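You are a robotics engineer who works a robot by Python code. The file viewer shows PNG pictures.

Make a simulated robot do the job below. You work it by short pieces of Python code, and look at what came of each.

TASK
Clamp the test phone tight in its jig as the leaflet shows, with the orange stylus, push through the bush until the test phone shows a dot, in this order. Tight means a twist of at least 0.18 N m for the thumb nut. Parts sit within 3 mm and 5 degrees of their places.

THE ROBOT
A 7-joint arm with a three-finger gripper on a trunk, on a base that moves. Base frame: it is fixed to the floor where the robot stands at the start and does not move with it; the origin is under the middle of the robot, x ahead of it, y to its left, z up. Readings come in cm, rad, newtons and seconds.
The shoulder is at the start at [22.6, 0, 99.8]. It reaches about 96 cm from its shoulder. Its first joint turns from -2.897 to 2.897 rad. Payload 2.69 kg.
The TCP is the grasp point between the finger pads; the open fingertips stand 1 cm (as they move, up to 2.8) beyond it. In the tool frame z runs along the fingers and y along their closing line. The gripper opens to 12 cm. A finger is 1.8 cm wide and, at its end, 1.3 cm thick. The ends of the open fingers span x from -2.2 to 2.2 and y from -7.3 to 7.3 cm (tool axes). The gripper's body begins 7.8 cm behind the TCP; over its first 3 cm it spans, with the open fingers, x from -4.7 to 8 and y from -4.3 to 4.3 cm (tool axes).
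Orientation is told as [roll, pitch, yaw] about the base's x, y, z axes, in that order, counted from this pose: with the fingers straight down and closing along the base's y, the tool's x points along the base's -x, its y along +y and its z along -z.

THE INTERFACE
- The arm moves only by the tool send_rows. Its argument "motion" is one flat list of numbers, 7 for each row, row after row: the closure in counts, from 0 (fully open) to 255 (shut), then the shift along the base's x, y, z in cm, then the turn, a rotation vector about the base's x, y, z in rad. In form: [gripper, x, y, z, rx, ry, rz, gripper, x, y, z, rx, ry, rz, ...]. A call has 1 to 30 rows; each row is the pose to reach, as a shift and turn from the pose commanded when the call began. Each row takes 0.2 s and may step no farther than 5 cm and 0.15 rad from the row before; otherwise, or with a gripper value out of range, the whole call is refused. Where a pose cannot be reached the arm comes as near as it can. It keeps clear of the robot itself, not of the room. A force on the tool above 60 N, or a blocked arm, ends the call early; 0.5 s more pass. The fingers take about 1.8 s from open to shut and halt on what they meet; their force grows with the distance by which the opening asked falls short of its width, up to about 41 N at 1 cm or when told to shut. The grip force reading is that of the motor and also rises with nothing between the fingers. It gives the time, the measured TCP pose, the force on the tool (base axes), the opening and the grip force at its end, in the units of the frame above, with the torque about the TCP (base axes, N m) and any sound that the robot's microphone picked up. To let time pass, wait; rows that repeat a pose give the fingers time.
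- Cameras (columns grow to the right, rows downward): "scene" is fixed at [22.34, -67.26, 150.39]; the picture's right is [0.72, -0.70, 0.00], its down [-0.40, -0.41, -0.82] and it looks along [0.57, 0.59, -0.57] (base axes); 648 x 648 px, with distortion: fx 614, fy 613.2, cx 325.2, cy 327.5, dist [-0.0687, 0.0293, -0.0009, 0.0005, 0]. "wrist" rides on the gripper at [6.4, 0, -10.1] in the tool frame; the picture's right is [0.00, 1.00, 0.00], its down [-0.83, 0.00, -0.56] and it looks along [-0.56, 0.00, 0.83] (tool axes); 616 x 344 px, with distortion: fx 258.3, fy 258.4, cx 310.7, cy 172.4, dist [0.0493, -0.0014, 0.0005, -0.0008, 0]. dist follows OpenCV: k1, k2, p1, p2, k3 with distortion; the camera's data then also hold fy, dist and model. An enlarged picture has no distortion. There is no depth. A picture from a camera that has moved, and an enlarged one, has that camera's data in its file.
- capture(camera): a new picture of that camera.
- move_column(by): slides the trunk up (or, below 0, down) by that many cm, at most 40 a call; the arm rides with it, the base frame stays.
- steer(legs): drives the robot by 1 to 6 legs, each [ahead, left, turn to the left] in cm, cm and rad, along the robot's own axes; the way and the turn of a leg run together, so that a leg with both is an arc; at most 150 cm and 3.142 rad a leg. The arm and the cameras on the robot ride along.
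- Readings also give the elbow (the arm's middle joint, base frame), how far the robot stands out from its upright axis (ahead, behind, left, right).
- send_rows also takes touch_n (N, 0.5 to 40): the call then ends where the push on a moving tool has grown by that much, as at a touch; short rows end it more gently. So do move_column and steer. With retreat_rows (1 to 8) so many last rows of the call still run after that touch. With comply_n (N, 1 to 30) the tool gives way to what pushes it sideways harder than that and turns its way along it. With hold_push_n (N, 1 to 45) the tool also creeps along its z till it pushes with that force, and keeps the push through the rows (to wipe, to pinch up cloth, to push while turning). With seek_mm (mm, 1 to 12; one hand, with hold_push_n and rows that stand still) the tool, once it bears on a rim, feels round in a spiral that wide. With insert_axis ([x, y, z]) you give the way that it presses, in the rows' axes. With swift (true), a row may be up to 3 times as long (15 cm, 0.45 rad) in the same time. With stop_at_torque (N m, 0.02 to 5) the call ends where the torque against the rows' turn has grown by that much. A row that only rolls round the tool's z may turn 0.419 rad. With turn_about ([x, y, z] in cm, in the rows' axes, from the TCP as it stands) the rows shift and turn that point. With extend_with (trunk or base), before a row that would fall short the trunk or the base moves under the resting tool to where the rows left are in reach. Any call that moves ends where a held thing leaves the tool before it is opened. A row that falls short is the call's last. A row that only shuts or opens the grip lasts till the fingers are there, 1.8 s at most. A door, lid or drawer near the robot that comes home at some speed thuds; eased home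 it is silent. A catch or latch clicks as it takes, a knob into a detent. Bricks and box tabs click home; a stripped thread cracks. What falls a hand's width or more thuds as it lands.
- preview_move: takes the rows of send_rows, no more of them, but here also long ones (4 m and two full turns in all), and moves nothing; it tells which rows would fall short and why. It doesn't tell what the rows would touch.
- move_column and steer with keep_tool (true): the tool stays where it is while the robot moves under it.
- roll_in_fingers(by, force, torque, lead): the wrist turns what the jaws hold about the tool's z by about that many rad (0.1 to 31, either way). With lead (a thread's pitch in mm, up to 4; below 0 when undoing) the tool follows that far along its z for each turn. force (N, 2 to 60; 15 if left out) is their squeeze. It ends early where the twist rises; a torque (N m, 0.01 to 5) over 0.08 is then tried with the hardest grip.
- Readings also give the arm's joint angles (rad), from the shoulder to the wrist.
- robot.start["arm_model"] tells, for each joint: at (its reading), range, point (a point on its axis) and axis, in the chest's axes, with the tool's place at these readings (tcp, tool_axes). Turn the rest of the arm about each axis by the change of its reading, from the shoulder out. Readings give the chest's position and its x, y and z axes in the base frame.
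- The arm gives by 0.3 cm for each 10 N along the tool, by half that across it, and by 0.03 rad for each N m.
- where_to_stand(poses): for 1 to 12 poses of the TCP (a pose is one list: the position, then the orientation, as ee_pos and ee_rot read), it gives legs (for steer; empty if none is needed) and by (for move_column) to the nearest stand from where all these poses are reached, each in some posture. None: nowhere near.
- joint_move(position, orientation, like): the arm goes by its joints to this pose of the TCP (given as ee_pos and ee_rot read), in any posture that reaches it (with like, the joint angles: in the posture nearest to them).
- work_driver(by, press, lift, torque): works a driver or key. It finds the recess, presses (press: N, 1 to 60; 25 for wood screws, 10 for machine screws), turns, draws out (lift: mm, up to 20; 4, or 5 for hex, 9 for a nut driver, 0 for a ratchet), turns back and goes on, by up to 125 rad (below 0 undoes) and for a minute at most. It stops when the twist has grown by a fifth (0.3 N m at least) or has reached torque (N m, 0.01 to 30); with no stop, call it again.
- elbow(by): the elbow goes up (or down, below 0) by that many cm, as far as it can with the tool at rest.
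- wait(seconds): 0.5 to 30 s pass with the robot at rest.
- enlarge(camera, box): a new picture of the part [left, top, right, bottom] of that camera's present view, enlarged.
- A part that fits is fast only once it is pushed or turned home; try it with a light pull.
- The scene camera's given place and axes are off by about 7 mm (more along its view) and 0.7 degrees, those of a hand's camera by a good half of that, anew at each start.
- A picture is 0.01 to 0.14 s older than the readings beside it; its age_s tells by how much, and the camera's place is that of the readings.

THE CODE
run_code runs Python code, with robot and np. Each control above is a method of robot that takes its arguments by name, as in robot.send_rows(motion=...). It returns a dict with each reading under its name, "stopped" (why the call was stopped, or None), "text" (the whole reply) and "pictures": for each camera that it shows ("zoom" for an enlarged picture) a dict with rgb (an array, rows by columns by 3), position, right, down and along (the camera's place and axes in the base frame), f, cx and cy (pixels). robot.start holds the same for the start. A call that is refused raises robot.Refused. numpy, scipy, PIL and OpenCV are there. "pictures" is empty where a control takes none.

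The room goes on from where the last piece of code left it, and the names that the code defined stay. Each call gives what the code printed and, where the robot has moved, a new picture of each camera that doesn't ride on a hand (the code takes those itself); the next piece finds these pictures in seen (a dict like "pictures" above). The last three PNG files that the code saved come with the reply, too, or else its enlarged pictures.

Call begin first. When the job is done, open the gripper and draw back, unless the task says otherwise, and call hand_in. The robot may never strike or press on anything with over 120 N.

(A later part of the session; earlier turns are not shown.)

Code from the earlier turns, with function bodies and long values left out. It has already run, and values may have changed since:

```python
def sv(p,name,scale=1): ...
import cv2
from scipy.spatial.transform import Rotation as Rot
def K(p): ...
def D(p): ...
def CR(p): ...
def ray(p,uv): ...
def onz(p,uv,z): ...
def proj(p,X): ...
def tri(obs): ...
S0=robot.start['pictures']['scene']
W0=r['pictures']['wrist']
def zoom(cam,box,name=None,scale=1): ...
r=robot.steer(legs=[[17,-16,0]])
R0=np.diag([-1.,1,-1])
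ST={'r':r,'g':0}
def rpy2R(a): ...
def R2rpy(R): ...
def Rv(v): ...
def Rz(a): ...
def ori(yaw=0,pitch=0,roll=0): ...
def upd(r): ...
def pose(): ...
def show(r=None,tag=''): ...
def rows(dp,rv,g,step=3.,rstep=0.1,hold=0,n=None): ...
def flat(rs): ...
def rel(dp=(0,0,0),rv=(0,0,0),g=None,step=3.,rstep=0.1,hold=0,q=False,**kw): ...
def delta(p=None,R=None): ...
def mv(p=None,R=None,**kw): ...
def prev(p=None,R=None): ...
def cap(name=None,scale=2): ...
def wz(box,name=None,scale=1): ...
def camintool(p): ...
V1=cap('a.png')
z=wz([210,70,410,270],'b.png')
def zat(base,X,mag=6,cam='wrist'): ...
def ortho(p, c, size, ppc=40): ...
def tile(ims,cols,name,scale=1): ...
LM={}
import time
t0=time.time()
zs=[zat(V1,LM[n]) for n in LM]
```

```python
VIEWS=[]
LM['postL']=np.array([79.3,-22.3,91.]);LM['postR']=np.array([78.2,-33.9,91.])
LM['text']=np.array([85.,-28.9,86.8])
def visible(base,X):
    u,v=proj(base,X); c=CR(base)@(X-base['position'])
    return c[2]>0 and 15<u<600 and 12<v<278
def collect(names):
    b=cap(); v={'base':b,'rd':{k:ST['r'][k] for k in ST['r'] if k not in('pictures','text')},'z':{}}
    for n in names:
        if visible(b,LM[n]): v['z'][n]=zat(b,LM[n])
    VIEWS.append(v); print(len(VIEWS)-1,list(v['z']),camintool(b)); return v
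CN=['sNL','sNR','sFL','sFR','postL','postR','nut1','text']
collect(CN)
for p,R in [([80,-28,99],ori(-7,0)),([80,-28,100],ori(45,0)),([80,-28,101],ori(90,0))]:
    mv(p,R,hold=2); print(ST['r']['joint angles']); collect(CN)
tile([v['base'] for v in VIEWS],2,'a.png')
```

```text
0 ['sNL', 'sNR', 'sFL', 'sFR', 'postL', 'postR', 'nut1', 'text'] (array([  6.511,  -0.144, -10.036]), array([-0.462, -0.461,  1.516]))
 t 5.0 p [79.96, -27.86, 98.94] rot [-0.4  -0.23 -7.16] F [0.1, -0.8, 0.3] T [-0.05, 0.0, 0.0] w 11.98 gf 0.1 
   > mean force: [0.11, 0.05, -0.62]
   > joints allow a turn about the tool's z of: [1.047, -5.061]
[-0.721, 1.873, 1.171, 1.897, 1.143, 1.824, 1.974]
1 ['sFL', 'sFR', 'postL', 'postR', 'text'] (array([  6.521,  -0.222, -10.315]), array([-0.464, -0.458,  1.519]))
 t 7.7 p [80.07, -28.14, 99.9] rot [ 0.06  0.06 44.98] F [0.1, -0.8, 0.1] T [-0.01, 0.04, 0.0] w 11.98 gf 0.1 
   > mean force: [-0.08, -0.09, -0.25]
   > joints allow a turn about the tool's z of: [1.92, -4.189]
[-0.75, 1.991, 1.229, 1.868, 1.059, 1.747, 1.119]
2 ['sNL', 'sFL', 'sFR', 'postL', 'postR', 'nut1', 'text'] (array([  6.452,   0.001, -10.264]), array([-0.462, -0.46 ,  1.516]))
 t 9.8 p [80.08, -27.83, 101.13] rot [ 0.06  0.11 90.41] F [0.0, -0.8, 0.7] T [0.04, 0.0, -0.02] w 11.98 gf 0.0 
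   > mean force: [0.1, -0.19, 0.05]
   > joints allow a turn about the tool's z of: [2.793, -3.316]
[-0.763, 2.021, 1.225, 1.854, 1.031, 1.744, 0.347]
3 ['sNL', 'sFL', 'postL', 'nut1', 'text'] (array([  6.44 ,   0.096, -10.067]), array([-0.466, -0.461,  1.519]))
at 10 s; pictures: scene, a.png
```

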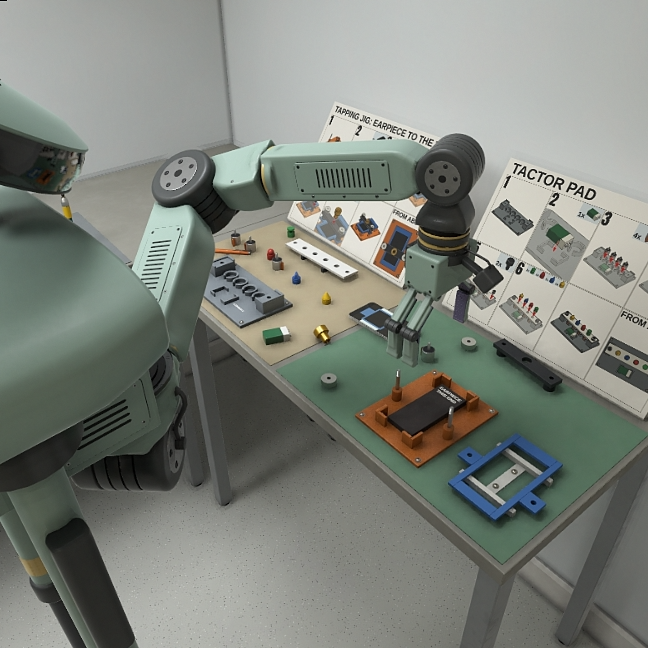

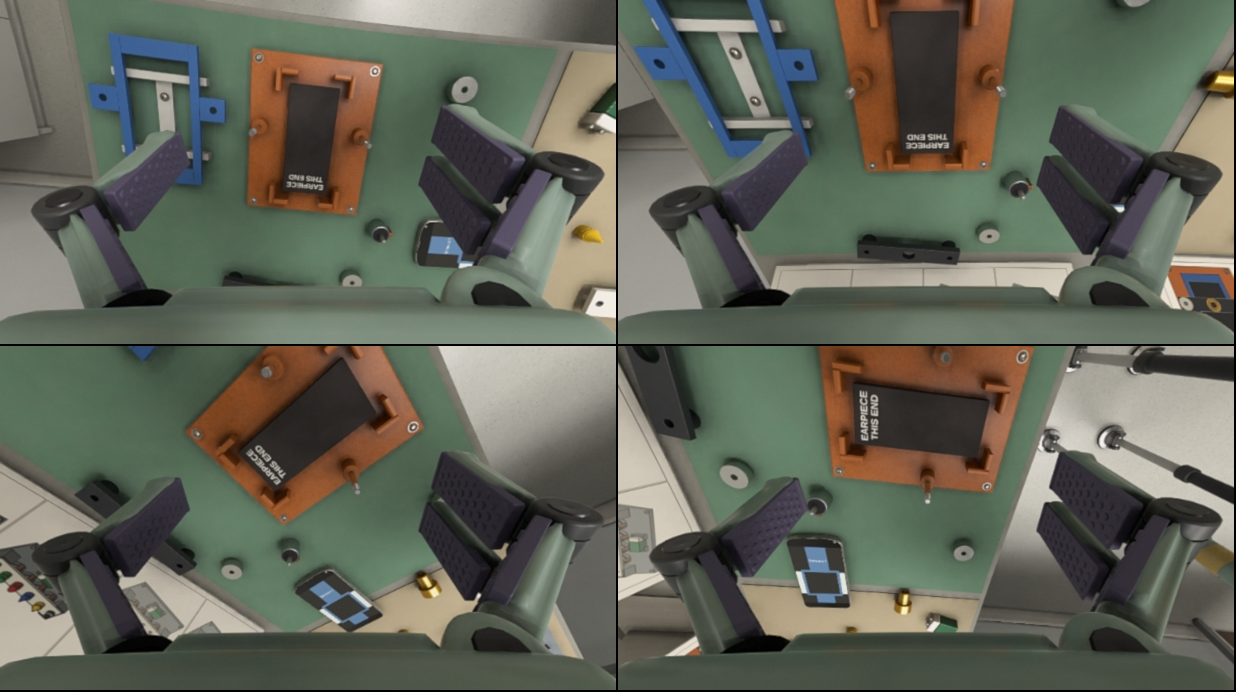

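```python
for p,R in [([80,-33,101],ori(90,10)),([84,-31,101],ori(135,0)),([85,-29,101],ori(173,0)),([82,-29,98],ori(173,20)),([80,-33,103],ori(90,0)),([77,-30,97],ori(20,10)),([76,-26,101],ori(-35,5)),([79,-28,96],ori(-7,12))]:
    if np.linalg.norm(delta(p,R)[1])>0.9: mv([p[0],p[1],102],R,q=True)
    mv(p,R,hold=2,q=True); print(ST['r']['ee_pos'],ST['r']['joint angles']); collect(CN)
tile([v['base'] for v in VIEWS[4:]],2,'a.png')
```

```text
[79.99, -33.0, 100.9] [-0.709, 1.965, 1.206, 1.854, 1.026, 1.621, 0.297]
4 ['sNL', 'sNR', 'sFL', 'sFR', 'postL', 'postR', 'nut1', 'text'] (array([  6.596,   0.157, -10.114]), array([-0.462, -0.461,  1.517]))
[83.8, -31.05, 101.1] [-0.627, 2.049, 1.319, 1.698, 1.061, 1.735, -0.389]
5 ['sNL', 'sNR', 'sFL', 'sFR', 'postL', 'postR', 'nut1', 'text'] (array([  6.364,   0.083, -10.183]), array([-0.463, -0.459,  1.517]))
[85.2, -29.07, 100.95] [-0.656, 2.012, 1.304, 1.682, 1.096, 1.756, -1.007]
6 ['sNL', 'sNR', 'sFL', 'sFR', 'postL', 'postR', 'nut1', 'text'] (array([  6.288,   0.031, -10.14 ]), array([-0.466, -0.461,  1.517]))
[81.89, -28.86, 98.04] [-0.813, 1.923, 1.171, 2.105, 1.391, 1.604, -1.241]
7 ['sNL', 'sNR', 'sFL', 'sFR', 'postL', 'postR', 'nut1', 'text'] (array([  6.444,   0.018, -10.096]), array([-0.462, -0.461,  1.515]))
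[80.19, -32.99, 102.97] [-0.543, 1.901, 1.129, 1.758, 1.138, 1.913, 0.202]
8 ['sNL', 'sNR', 'sFL', 'sFR', 'postL', 'postR', 'nut1', 'text'] (array([  6.55 ,   0.121, -10.114]), array([-0.464, -0.46 ,  1.514]))
[77.26, -30.1, 96.88] [-0.691, 1.838, 1.222, 1.892, 1.016, 1.787, 1.466]
9 ['sNL', 'sNR', 'sFL', 'sFR', 'postL', 'postR', 'nut1', 'text'] (array([  6.629,  -0.022, -10.208]), array([-0.461, -0.461,  1.515]))
[75.92, -25.98, 100.95] [-0.763, 1.911, 1.121, 1.934, 1.012, 1.902, 2.414]
10 ['sNL', 'sNR', 'sFL', 'sFR', 'postL', 'postR', 'text'] (array([  6.535,  -0.153, -10.2  ]), array([-0.464, -0.458,  1.516]))
[78.95, -27.94, 95.93] [-0.686, 1.925, 1.34, 1.81, 0.981, 1.803, 2.039]
11 ['sNL', 'sNR', 'sFL', 'sFR', 'postL', 'postR', 'nut1', 'text'] (array([  6.398,  -0.287, -10.134]), array([-0.464, -0.46 ,  1.516]))
at 30 s; pictures: scene, a.png
```

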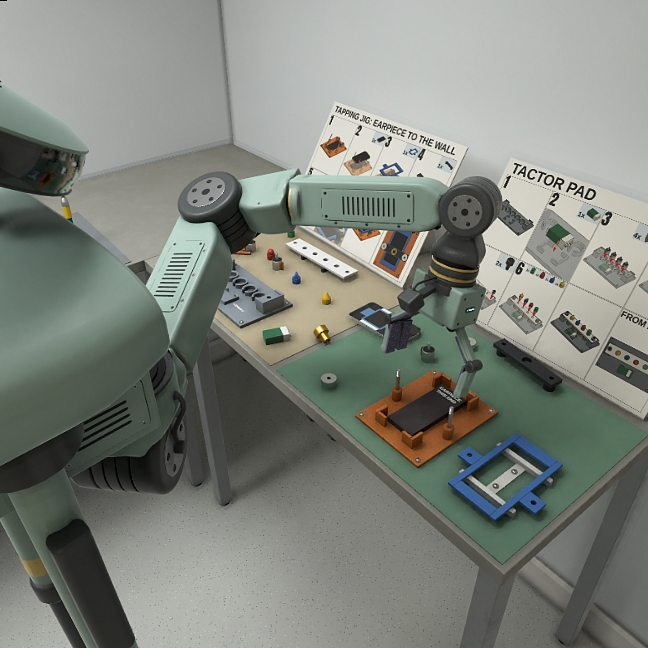

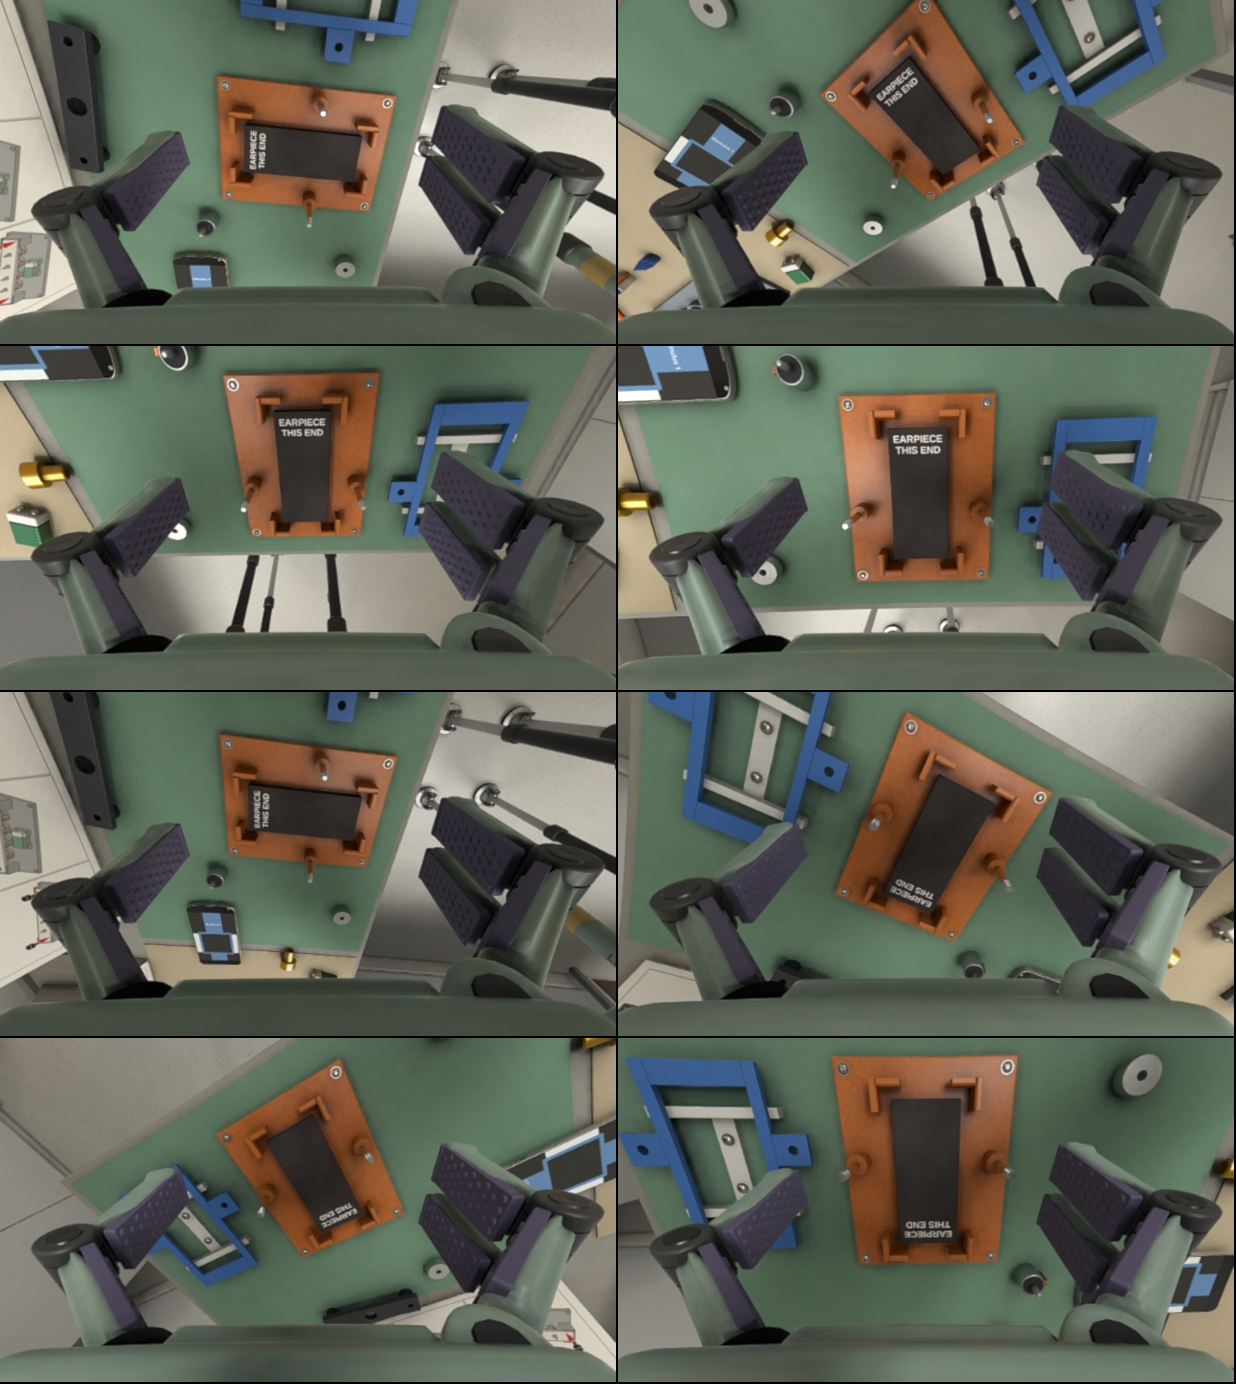

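```python
from scipy.optimize import least_squares
def o2w(c,size,ppc,uv):
    W=int(size[0]*ppc);H=int(size[1]*ppc)
    return np.array([c[0]-(uv[1]-(H-1)/2)/ppc,c[1]-(uv[0]-(W-1)/2)/ppc,c[2]])
def w2o(c,size,ppc,X):
    W=int(size[0]*ppc);H=int(size[1]*ppc)
    return np.array([(W-1)/2-(X[1]-c[1])*ppc,(H-1)/2-(X[0]-c[0])*ppc])
def circfit(pts,loss=0.7):
    pts=np.asarray(pts,float);c=pts.mean(0)
    s=least_squares(lambda x:np.linalg.norm(pts-x[:2],axis=1)-x[2],[*c,np.linalg.norm(pts-c,axis=1).mean()],loss='cauchy',f_scale=loss)
    return s.x,np.median(np.abs(s.fun))
OBS=[];ims=[]
for i,v in enumerate(VIEWS):
    for n in ['sNL','sNR','sFL','sFR']:
        if n not in v['z']: ims.append(np.zeros((132,132,3),np.uint8)); continue
        p=v['z'][n]; c=np.array([*LM[n][:2],85.6]); im=ortho(p,c,(2.2,2.2),60)
        f=im.astype(float); sat=(f[...,0]-f[...,2])/(f[...,0]+5); orange=(sat>0.5)&(f[...,0]>f[...,1]*1.35)
        m=(~orange).astype(np.uint8); m=cv2.morphologyEx(m,cv2.MORPH_CLOSE,np.ones((3,3)))
        cs,_=cv2.findContours(m,cv2.RETR_LIST,cv2.CHAIN_APPROX_NONE); best=None
        for ct in cs:
            a=cv2.contourArea(ct)
            if 1200<a<3500:
                x,e=circfit(ct[:,0,:])
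                if e<1 and 20<x[2]<32 and(best is None or x[2]>best[2]): best=x
        if best is not None:
            X=o2w(c,(2.2,2.2),60,best[:2]); OBS.append((i,n,p,proj(p,X)))
            cv2.circle(im,(int(best[0]*16),int(best[1]*16)),int(best[2]*16),(0,255,255),1,cv2.LINE_AA,4)
        ims.append(im)
tile(ims,8,'a.png'); print(len(OBS))
for n in ['sNL','sNR','sFL','sFR']: print(n,tri([(p,uv) for i,m,p,uv in OBS if m==n]))
```

```text
38
sNL (array([ 73.12 , -21.127,  84.921]), [0.207, 0.162, 0.104, 0.221, 0.222, 0.238, 0.162, 0.277, 0.299])
sNR (array([ 71.723, -33.406,  84.976]), [0.236, 0.22, 0.27, 0.251, 0.34, 0.234, 0.176, 0.33])
sFL (array([ 89.338, -22.998,  85.074]), [0.255, 0.186, 0.169, 0.179, 0.106, 0.268, 0.356, 0.136, 0.088, 0.216, 0.282])
sFR (array([ 88.001, -35.175,  85.102]), [0.204, 0.21, 0.17, 0.111, 0.33, 0.449, 0.203, 0.163, 0.187, 0.297])
at 30 s; pictures: a.png
```

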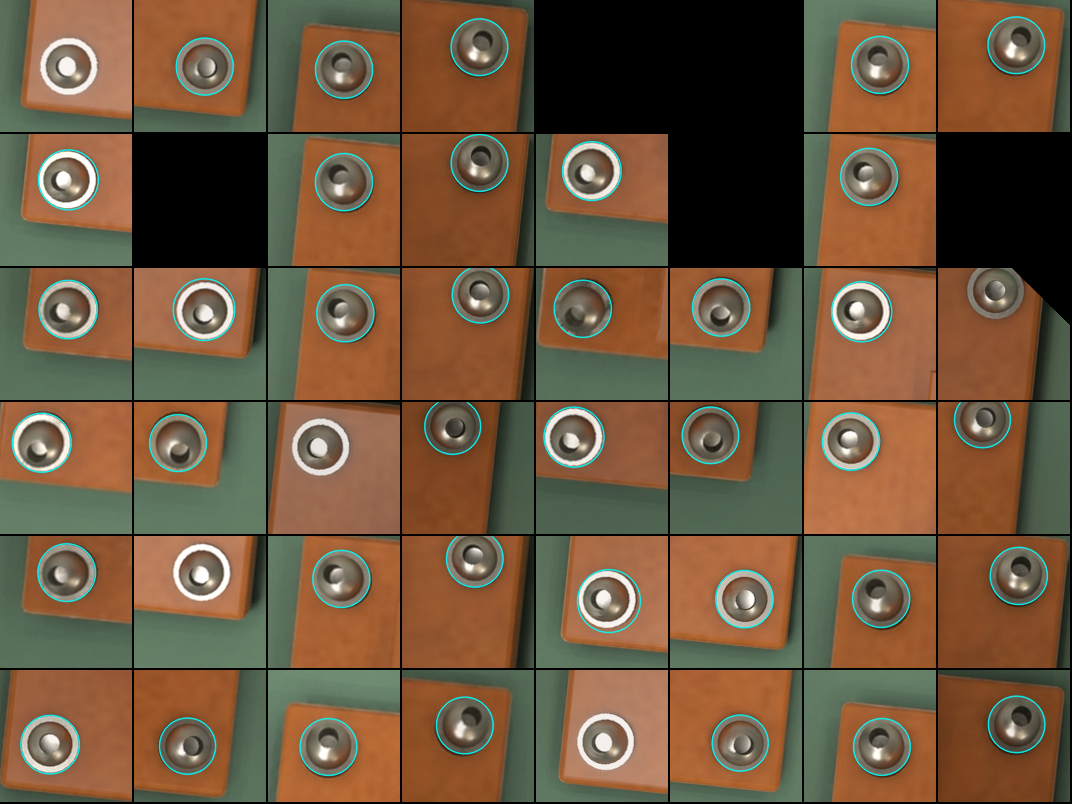

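```python
names=['sNL','sNR','sFL','sFR']
def orthon(M):
    u,s,vt=np.linalg.svd(M); return u@vt
TC0=np.array([6.4,0,-10.1]); 
cts=np.array([camintool(v['base'])[0] for v in VIEWS]); print(cts.mean(0),cts.std(0))
RC0=Rot.from_rotvec(np.array([camintool(v['base'])[1] for v in VIEWS])).mean().as_matrix(); print(RC0)
def corr(p,x,src='cam'):
    q=dict(p)
    if src=='cam': C=orthon(CR(p).T); o=np.array(p['position'],float)
    else: t,R=p['ee']; C=R@RC0; o=t+R@cts.mean(0)
    q['position']=o+C@x[:3]; C=C@Rv(x[3:6]); q['right'],q['down'],q['along']=C.T
    return q
def res(x,src):
    out=[]
    for i,n,p,uv in OBS:
        X=x[6:].reshape(-1,3)[names.index(n)]; q=corr(p,x,src)
        out+=list((proj(q,X)-uv)/p['f']*np.linalg.norm(X-q['position']))
    return np.array(out)
for src in ['cam','ee']:
    s=least_squares(res,np.r_[np.zeros(6),np.array([LM[n] for n in names]).ravel()],args=(src,),loss='soft_l1',f_scale=0.05)
    print(src,s.x[:3],np.degrees(s.x[3:6]),'rms',s.fun.std()); print(s.x[6:].reshape(-1,3))
    if src=='cam':
        sc=s
        for i in range(len(VIEWS)): print(i,np.array([s.fun[2*k:2*k+2] for k,o in enumerate(OBS) if o[0]==i]).ravel())
```

```text
[  6.477  -0.027 -10.156] [0.094 0.137 0.078]
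[[ 0.005 -0.831 -0.556]
 [ 1.     0.004  0.003]
 [-0.001 -0.556  0.831]]
cam [ 0.471  0.409 -0.553] [ 0.095 -0.506  0.31 ] rms 0.04383378813279807
[[ 73.074 -21.134  85.738]
 [ 71.722 -33.28   85.77 ]
 [ 89.232 -22.992  85.842]
 [ 87.869 -35.122  85.855]]
0 [ 0.045 -0.082  0.06   0.001  0.007 -0.05 ]
1 [-0.008 -0.024  0.005 -0.003]
2 [ 0.022 -0.024  0.024 -0.031 -0.002 -0.008]
3 [ 0.014 -0.016 -0.019 -0.005]
4 [ 0.011  0.038  0.008 -0.008  0.011  0.024 -0.055  0.022]
5 [-0.042 -0.071 -0.024 -0.047 -0.06  -0.033]
6 [-0.048 -0.016 -0.029  0.009 -0.034  0.002]
7 [ 0.007 -0.031  0.027  0.054  0.028  0.     0.113 -0.019]
8 [ 0.074  0.083  0.036  0.06  -0.015  0.024]
9 [-0.001  0.009 -0.013 -0.016 -0.035 -0.077  0.005 -0.122]
10 [-0.091  0.034 -0.039  0.064 -0.05   0.06  -0.056  0.052]
11 [ 0.066  0.078  0.045  0.043  0.041 -0.002]
ee [0.15  0.333 0.137] [0.354 0.125 0.201] rms 0.057804656837472844
[[ 73.277 -21.214  85.411]
 [ 71.957 -33.173  85.406]
 [ 89.211 -22.934  85.463]
 [ 87.957 -34.904  85.387]]
at 30 s; pictures: none, as the robot has not moved
```

```python
xe=s.x.copy()
ims=[]
for i,v in enumerate(VIEWS):
    for n in ['postL','postR','nut1']:
        if n not in v['z']: ims.append(np.zeros((200,200,3),np.uint8)); continue
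        ims.append(ortho(corr(v['z'][n],xe,'ee'),LM[n],(3.34,3.34),60))
tile(ims,6,'a.png')
```

```text
at 30 s; pictures: a.png
```

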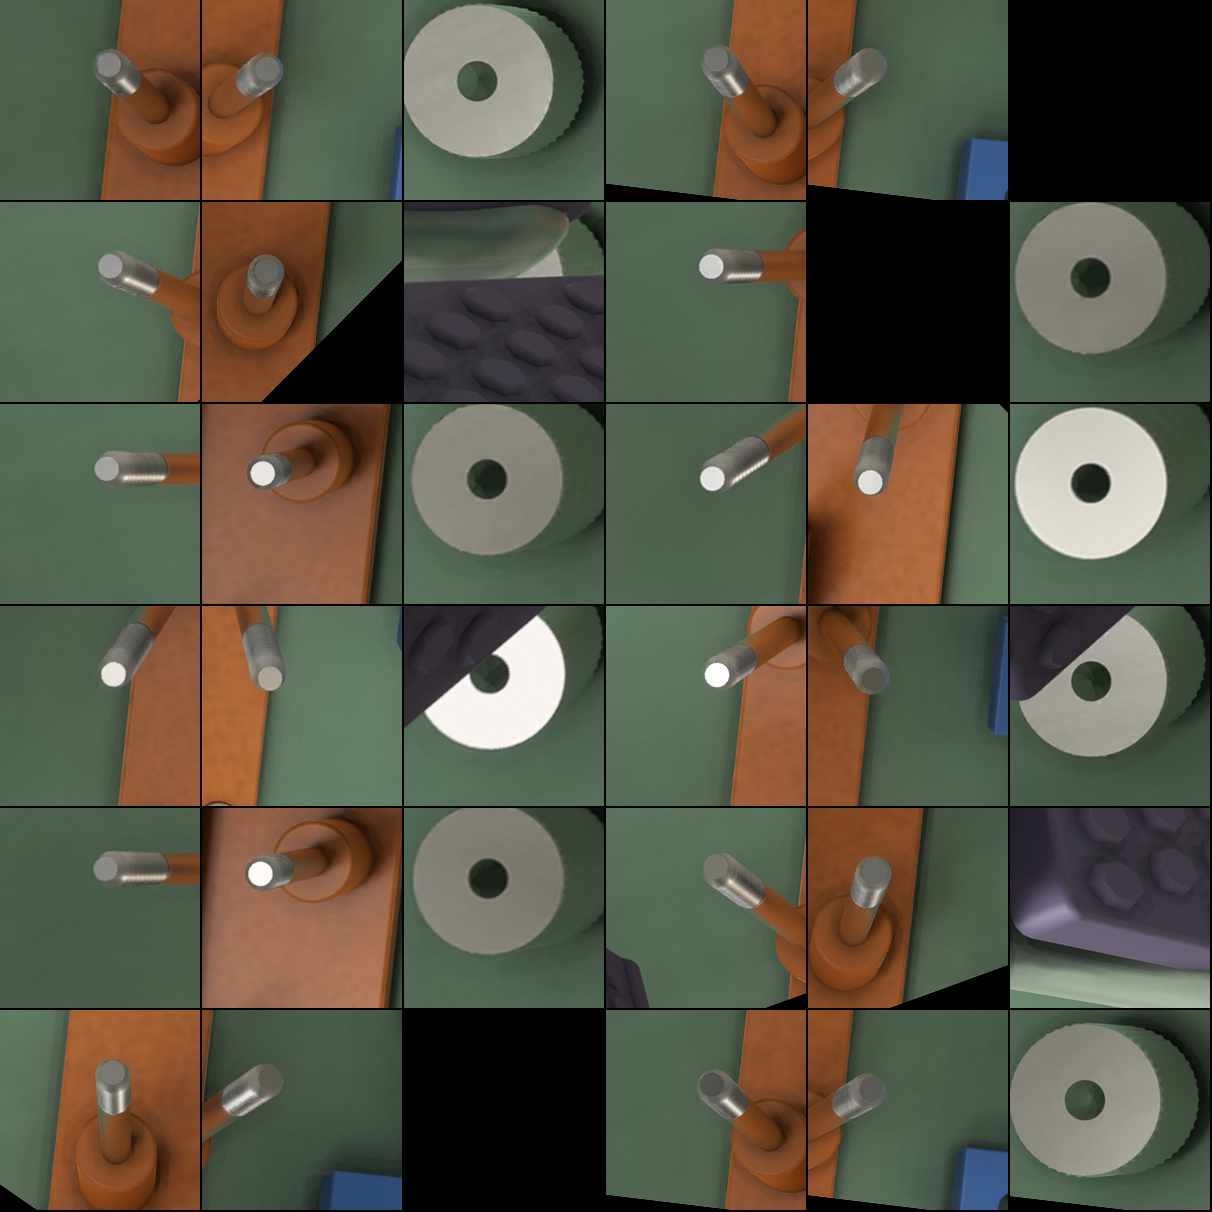

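```python
from scipy.ndimage import map_coordinates, gaussian_filter
def refcirc(im,c,r,w=3,it=2,ang=None):
    g=gaussian_filter(im.astype(float),(0.8,0.8,0)); c=np.array(c,float)
    for _ in range(it):
        pts=[];ts=np.arange(-w,w+.01,.25)
        for a in (np.linspace(0,2*np.pi,72,endpoint=False) if ang is None else ang):
            d=np.array([np.cos(a),np.sin(a)]);P=c+np.outer(r+ts,d)
            pr=np.stack([map_coordinates(g[...,k],[P[:,1],P[:,0]],order=1,mode='nearest') for k in range(3)],1)
            gr=np.linalg.norm(np.gradient(pr,axis=0),axis=1);k=gr.argmax()
            if 0<k<len(ts)-1: pts.append(P[k])
        x,e=circfit(pts,0.4);c=x[:2];r=x[2]
    return c,r,e
ann={0:[(108,64),(267,69),(477,81)],1:[(716,59),(872,64),None],2:[(110,266),(265,270),None],3:[(711,266),None,(1090,277)],4:[(106,468),(262,473),(487,479)],5:[(712,478),(870,482),(1090,483)],6:[(113,674),(270,678),(489,674)],7:[(717,675),(873,679),(1091,681)],8:[(105,869),(260,874),(488,879)],9:[(716,867),(874,871),None],10:[(113,1073),(269,1078),None],11:[(712,1085),(871,1088),(1084,1100)]}
OBS=[o for o in OBS if o[1] in names[:4]]
for i,L in ann.items():
    for n,a in zip(['postL','postR','nut1'],L):
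        if a is None: continue
        q=corr(VIEWS[i]['z'][n],xe,'ee'); im=ortho(q,LM[n],(3.34,3.34),60); a=np.array(a)%202
        c,rr,e=refcirc(im,a,20 if n=='nut1' else 12,w=2.5)
        if np.linalg.norm(c-a)>2: print('odd',i,n,c-a,rr,e); c=a
        OBS.append((i,n,VIEWS[i]['z'][n],proj(q,o2w(LM[n],(3.34,3.34),60,c))))
names=['sNL','sNR','sFL','sFR','postL','postR','nut1']
NV=len(VIEWS)
def setpose(p,o,C):
    q=dict(p); q['position']=o; q['right'],q['down'],q['along']=C.T; return q
def unpack(x): return x[:6],x[6:12],x[12:12+3*len(names)].reshape(-1,3),x[12+3*len(names):].reshape(-1,6)
def vpose(i,d):
    b=VIEWS[i]['base']; return b['position']+d[:3],Rv(d[3:])@orthon(CR(b).T)
def parts(x):
    me,mc,L,dv=unpack(x); img=[];re=[];rc=[]
    P=[vpose(i,dv[i]) for i in range(NV)]
    for i,n,p,uv in OBS:
        X=L[names.index(n)]; q=setpose(p,*P[i]); img.append((proj(q,X)-uv)/p['f']*np.linalg.norm(X-q['position']))
    for i,v in enumerate(VIEWS):
        o,C=P[i]; t,R=v['base']['ee']
        Rt=C@(RC0@Rv(me[3:])).T; tt=o-Rt@(TC0+me[:3])
        re.append(np.r_[t-tt,Rot.from_matrix(R@Rt.T).as_rotvec()])
        q=corr(v['base'],mc,'cam'); rc.append(np.r_[q['position']-o,Rot.from_matrix(CR(q).T@C.T).as_rotvec()])
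    return np.array(img),np.array(re),np.array(rc)
def res2(x,se=(.08,.002),scm=(.08,.002)):
    a,b,c=parts(x); return np.r_[a.ravel()/0.012,(b/np.repeat(se,3)).ravel(),(c/np.repeat(scm,3)).ravel()]
x0=np.r_[np.zeros(12),np.array([LM[n] for n in names]).ravel(),np.zeros(6*NV)]
s2=least_squares(res2,x0,loss='soft_l1',f_scale=2,x_scale='jac')
me,mc,L,dv=unpack(s2.x);a,b,c=parts(s2.x)
print('me',me[:3],np.degrees(me[3:]),'mc',mc[:3],np.degrees(mc[3:]));print(L);print(a.std(0));print(b.std(0));print(c.std(0));print(np.c_[b[:,:3],b[:,3:]*57.3]);print(np.c_[c[:,:3],c[:,3:]*57.3])
print([np.linalg.norm(L[i]-L[j]) for i,j in[(0,1),(2,3),(0,2),(1,3),(4,5)]])
```

```text
odd 1 postR [-0.019 -2.147] 13.036500328612528 0.37218227709352103
me [-0.2    0.129 -0.455] [0.294 0.146 0.184] mc [ 0.153  0.458 -0.174] [0.293 0.145 0.184]
[[ 73.202 -21.245  85.768]
 [ 71.927 -33.205  85.784]
 [ 89.156 -22.967  85.794]
 [ 87.869 -34.925  85.788]
 [ 79.804 -22.567  91.523]
 [ 78.643 -33.325  91.512]
 [ 75.109 -12.103  86.524]]
[0.003 0.004]
[0.066 0.043 0.038 0.001 0.001 0.001]
[0.036 0.051 0.059 0.001 0.    0.001]
[[ 0.063  0.054  0.084  0.082  0.004  0.025]
 [ 0.057  0.093 -0.048 -0.084 -0.055 -0.002]
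 [ 0.011 -0.018 -0.045  0.02  -0.024 -0.025]
 [ 0.076  0.007  0.045 -0.05  -0.053  0.074]
 [ 0.076  0.052 -0.022  0.018  0.049 -0.028]
 [ 0.042 -0.018  0.007  0.04   0.06   0.038]
 [ 0.141 -0.026 -0.016 -0.044 -0.104  0.019]
 [-0.013  0.025 -0.024 -0.008  0.032 -0.022]
 [ 0.123  0.036 -0.033 -0.048 -0.001 -0.049]
 [ 0.096  0.017  0.002  0.025 -0.038  0.045]
 [ 0.03   0.077  0.007 -0.021 -0.001 -0.061]
 [-0.119  0.115  0.031 -0.049  0.077 -0.034]]
[[ 0.005 -0.082 -0.024 -0.005  0.03   0.058]
 [-0.016 -0.082  0.105  0.066 -0.005 -0.128]
 [ 0.008  0.021  0.059 -0.054 -0.034 -0.03 ]
 [-0.046  0.058 -0.038  0.064  0.027 -0.049]
 [-0.099 -0.069 -0.044  0.001  0.007 -0.063]
 [-0.104 -0.016  0.027 -0.012  0.057  0.034]
 [-0.077 -0.048 -0.02  -0.109  0.024  0.008]
 [-0.028 -0.016 -0.095  0.064  0.041  0.069]
 [-0.029 -0.024 -0.069 -0.04  -0.003  0.068]
 [-0.039 -0.033  0.075 -0.124 -0.037  0.11 ]
 [-0.08   0.008  0.056  0.063  0.001 -0.031]
 [-0.058 -0.142 -0.004 -0.015  0.032  0.   ]]
[np.float64(12.027469848642419), np.float64(12.02683161530922), np.float64(16.04671566040385), np.float64(16.03457698764221), np.float64(10.820075664042237)]
at 30 s; pictures: none, as the robot has not moved
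```

```python
for n,X in zip(names,L): LM[n]=X.copy()
TC=TC0+me[:3]; RC=RC0@Rv(me[3:]); MC=mc.copy()
def est(p):
    # best camera pose from both readings
    q=corr(p,MC,'cam'); t,R=p['ee']; o=(q['position']+t+R@TC)/2
    C=orthon(CR(q).T+R@RC); return o,C
def fix(p): return setpose(p,*est(p))
def tcp_of(p):
    C=CR(p).T; R=C@RC.T; return p['position']-R@TC,R
for i,v in enumerate(VIEWS):
    P=vpose(i,dv[i]); v['fb']=setpose(v['base'],*P); v['fz']={n:setpose(z,*P) for n,z in v['z'].items()}
JC=L[:4].mean(0); d=(L[2]+L[3]-L[0]-L[1]); JY=np.arctan2(d[1],d[0]); JR=Rz(JY); print(JC,np.degrees(JY))
def J(x,y,z): v=JC+JR@np.array([x,y,0.]); v[2]=z; return v
def toJ(X): v=JR.T@(np.array(X)-JC); v[2]=X[2]; return v
print(toJ(L[4]),toJ(L[5]))
def plane(p,c,eu,ev,size,ppc=40,grid=0):
    # picture of a plane through c; eu = right, ev = up
    W=int(size[0]*ppc);H=int(size[1]*ppc)
    u,v=np.meshgrid(np.arange(W),np.arange(H))
    X=np.array(c,float)+((u-(W-1)/2)/ppc)[...,None]*np.array(eu)-((v-(H-1)/2)/ppc)[...,None]*np.array(ev)
    out=np.zeros((H,W,3),np.uint8)
    for pp in (p if isinstance(p,list) else [p]):
        cc=(X.reshape(-1,3)-pp['position'])@CR(pp).T; x=cc[:,0]/cc[:,2];y=cc[:,1]/cc[:,2];k=D(pp);r2=x*x+y*y
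        f=1+k[0]*r2+k[1]*r2*r2
        xd=x*f+2*k[2]*x*y+k[3]*(r2+2*x*x); yd=y*f+k[2]*(r2+2*y*y)+2*k[3]*x*y
        Km=K(pp); mu=(Km[0,0]*xd+Km[0,2]).reshape(H,W).astype(np.float32); mw=(Km[1,1]*yd+Km[1,2]).reshape(H,W).astype(np.float32)
        im=cv2.remap(np.asarray(pp['rgb']).astype(np.uint8),mu,mw,cv2.INTER_CUBIC); h,w=pp['rgb'].shape[:2]
        ok=(mu>1)&(mu<w-2)&(mw>1)&(mw<h-2)&(cc[:,2].reshape(H,W)>0); out[ok]=im[ok]
    if grid:
        ov=out.copy()
        for k in range(-int(size[0]/2/grid),int(size[0]/2/grid)+1):
            uu=int(round((W-1)/2+k*grid*ppc)); cv2.line(ov,(uu,0),(uu,H),(255,0,0) if k==0 else (0,255,255),1); cv2.putText(out,'%g'%(k*grid),(uu+2,12),0,0.4,(255,255,0),1)
        for k in range(-int(size[1]/2/grid),int(size[1]/2/grid)+1):
            vv=int(round((H-1)/2-k*grid*ppc)); cv2.line(ov,(0,vv),(W,vv),(255,0,0) if k==0 else (0,255,255),1); cv2.putText(out,'%g'%(k*grid),(2,vv-2),0,0.4,(255,255,0),1)
        out=cv2.addWeighted(out,0.7,ov,0.3,0)
    return out
def top(p,c,size,ppc=40,yaw=0,grid=0): return plane(p,c,Rz(yaw)@[0,-1,0],Rz(yaw)@[1,0,0],size,ppc,grid)
def allz(v): return [v['fb']]+list(v['fz'].values())
tile([top(allz(VIEWS[i]),J(0,0,87.4),(14,18),44,JY,1) for i in (11,7)],2,'a.png')
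tile([top(allz(VIEWS[i]),J(0,0,87.4),(14,18),44,JY,1) for i in (4,0)],2,'b.png')
```

```text
[ 80.538 -28.085  85.783] -6.157788634369305
[-1.322  5.407 91.523] [-1.322 -5.413 91.512]
at 30 s; pictures: a.png, b.png
```

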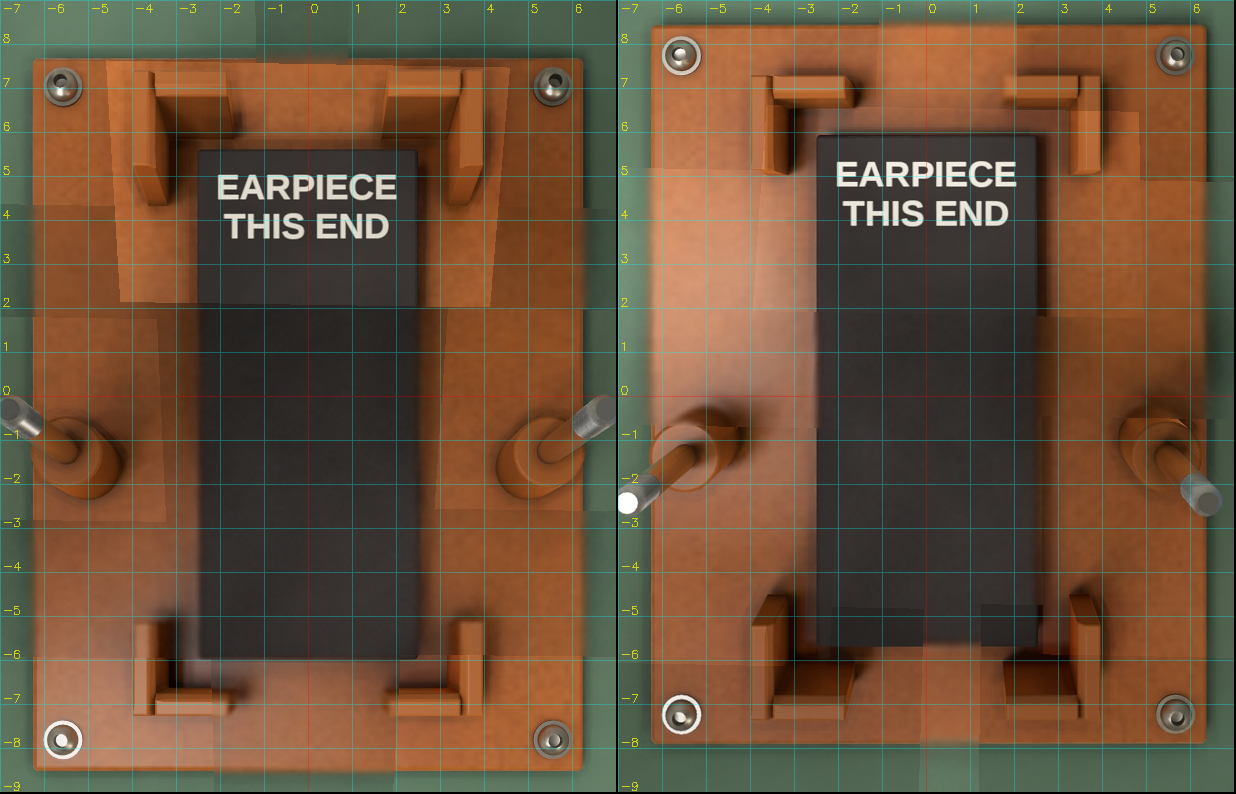

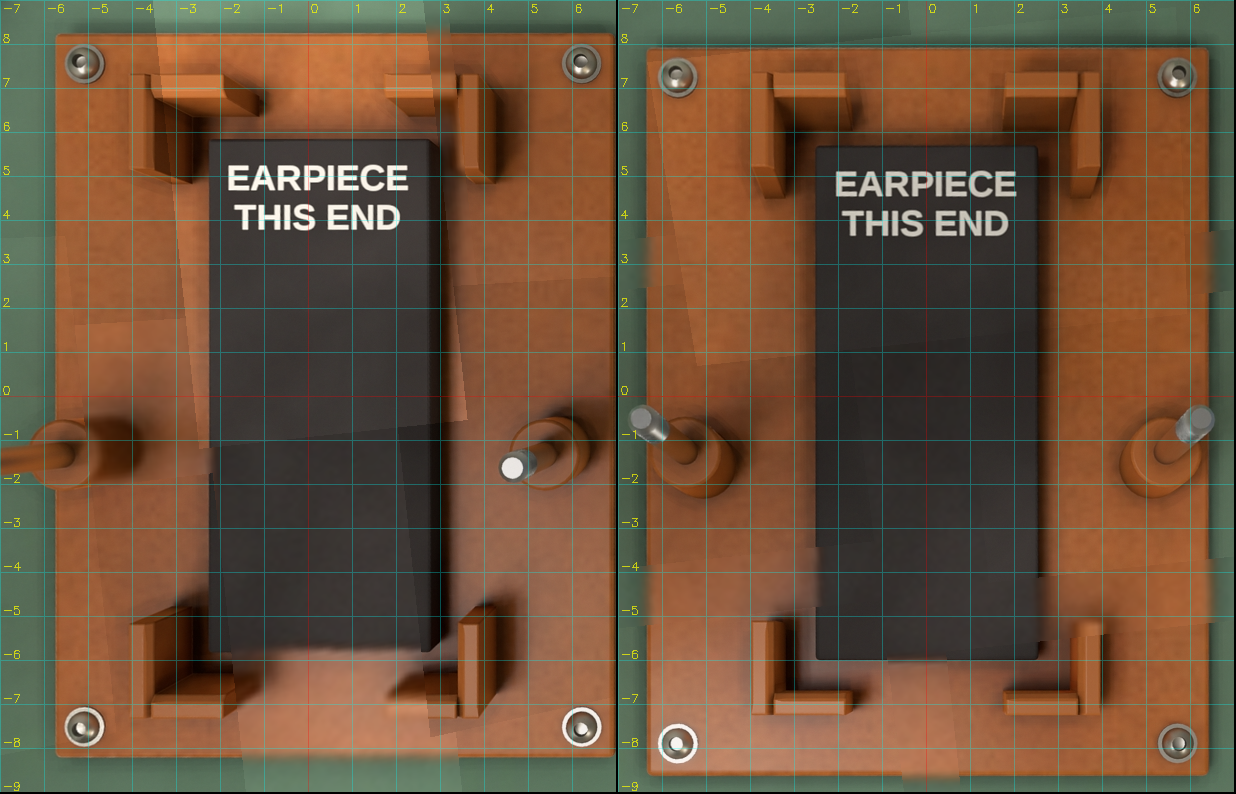

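```python
ST['cmd']=tcp_of(VIEWS[11]['fb'])
def now():
    b=cap(); return tcp_of(fix(b))
def rel(dp=(0,0,0),rv=(0,0,0),g=None,step=3.,rstep=0.1,hold=0,q=False,**kw):
    if g is not None: ST['g']=g
    dp=np.array(dp,float);rv=np.array(rv,float)
    n=max(1,int(np.ceil(max(np.linalg.norm(dp)/step,np.linalg.norm(rv)/rstep))))
    k=int(np.ceil(n/(30-hold)))
    for i in range(k):
        r=upd(robot.send_rows(motion=flat(rows(dp/k,rv/k,ST['g'],step,rstep,hold if i==k-1 else 0)),**kw))
        p0,Rc=ST['cmd']; ST['cmd']=(p0+dp/k,Rv(rv/k)@Rc)
        if r['stopped']: break
    if r['stopped'] or any(a in kw for a in('hold_push_n','comply_n','turn_about')): ST['cmd']=now()
    e=pose()[0]-ST['cmd'][0]
    if not q or r['stopped'] or np.linalg.norm(e)>0.4: show(r); print('   meas-cmd',e)
    return r
def delta(p=None,R=None):
    p0,Rc=ST['cmd']
    dp=np.zeros(3) if p is None else np.array(p,float)-p0
    rv=np.zeros(3) if R is None else Rot.from_matrix(R@Rc.T).as_rotvec()
    return dp,rv
def look(pts=(),mag=6):
    b=cap(); P=est(b); fb=setpose(b,*P); out=[fb]
    for X in pts:
        m=mag
        if len(X)==2: X,m=X
        out.append(setpose(zat(fb,np.array(X,float),m),*P))
    t,R=tcp_of(fb); print('  est tcp',t,np.degrees(R2rpy(R)),'est-cmd',t-ST['cmd'][0],np.degrees(Rot.from_matrix(R@ST['cmd'][1].T).as_rotvec()))
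    return out
mv([80,-26,102],ori(30,0),q=True)
mv([93,-9,98],ori(88,15),hold=2)
PH=np.array([94.3,-7.6,86.1])
A=look([(PH,2),(PH+[0,-4,0],3),(PH+[0,4,0],3)])
sv(A[0],'a.png',2)
sv({'rgb':top(A,PH,(18,12),55,0,1)},'b.png')
```

```text
t 34.5 p [92.95, -9.07, 98.13] rot [-0.23 14.9  87.89] F [-0.6, 0.5, 1.0] T [-0.01, 0.0, 0.03] w 11.98 gf 0.1 
   > mean force: [0.34, 0.05, 0.11]
   > joints allow a turn about the tool's z of: [1.92, -4.189]
   meas-cmd [-0.05 -0.07  0.13]
  est tcp [92.953 -9.057 98.162] [-0.26  14.932 87.846] est-cmd [-0.047 -0.057  0.162] [ 0.059 -0.253 -0.087]
at 35 s; pictures: scene, a.png, b.png
```

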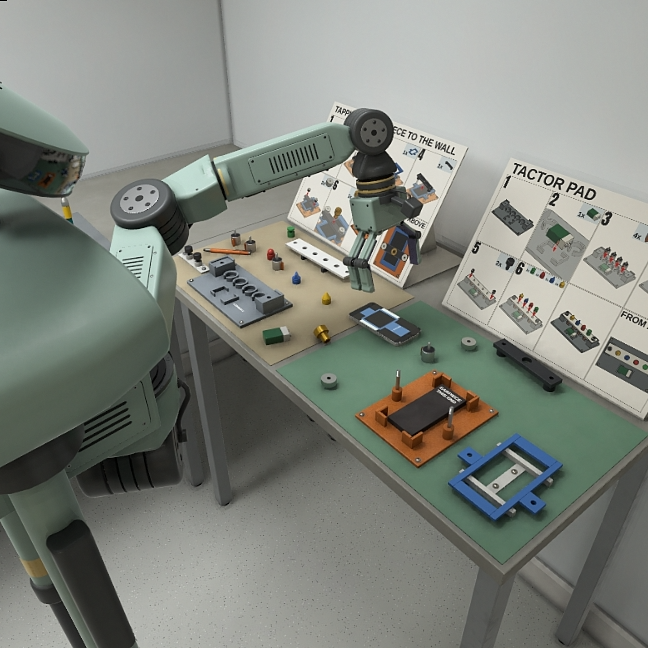

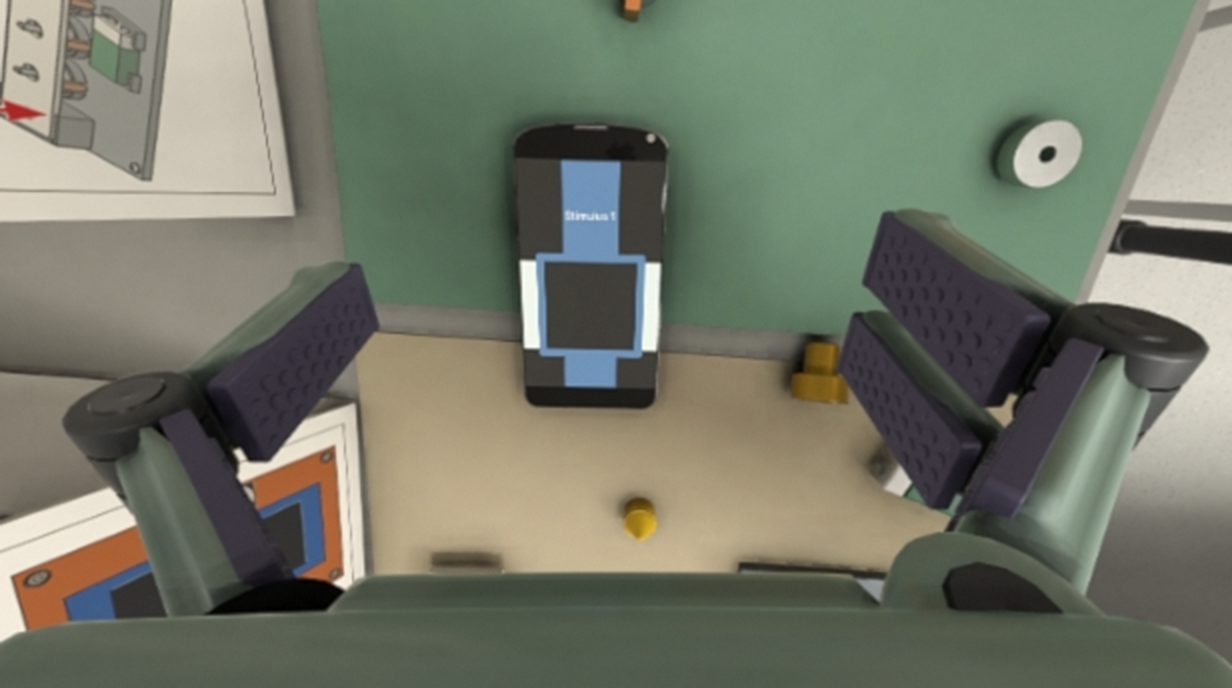

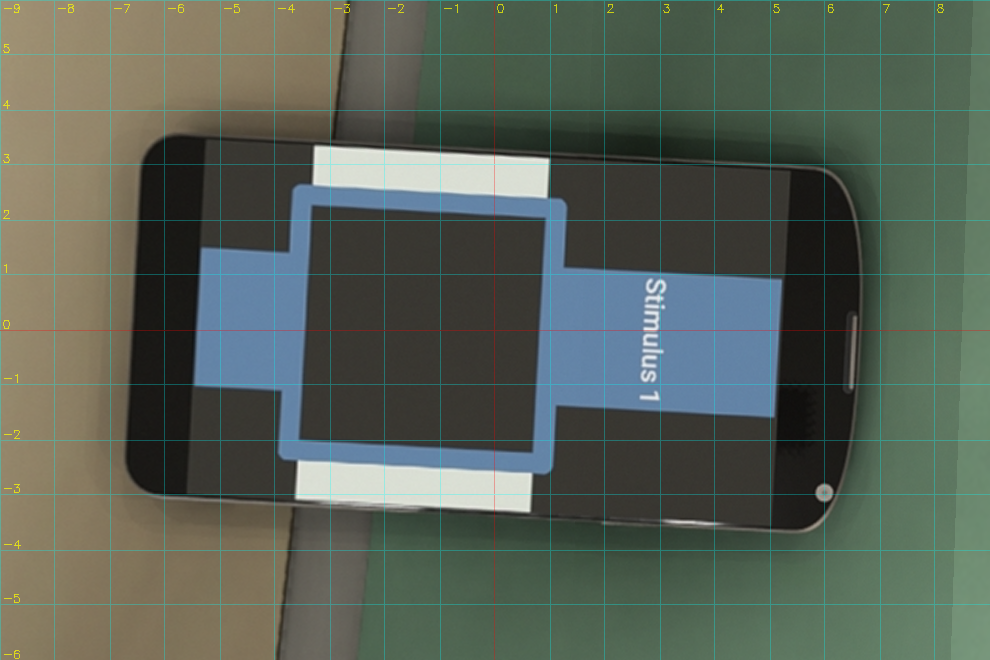

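```python
mv([101,-12,96],ori(88,10),hold=2,q=True)
B=look([(PH,2),(PH+[0,-4,0],3),(PH+[0,4,0],3),(PH+[3.4,-2.5,-.4],5)])
mv([87,-12,95],ori(88,10),hold=2,q=True)
C_=look([(PH,2),(PH+[0,-4,0],3),(PH+[0,4,0],3),(PH+[-3.4,-2.5,-.4],5),([83.3,-1.8,86.2],6)])
tile([top(B,PH,(16,10),60,0,1),top(C_,PH,(16,10),60,0,1)],1,'a.png')
tile([B[-1],C_[-2],C_[-1],B[0]],2,'b.png')
```

```text
est tcp [100.935 -11.988  96.045] [-0.393 10.04  87.692] est-cmd [-0.065  0.012  0.045] [-0.054 -0.385 -0.239]
  est tcp [ 87.065 -12.018  95.019] [-0.192  9.802 87.857] est-cmd [ 0.065 -0.018  0.019] [ 0.191 -0.196 -0.11 ]
at 37 s; pictures: scene, a.png, b.png
```

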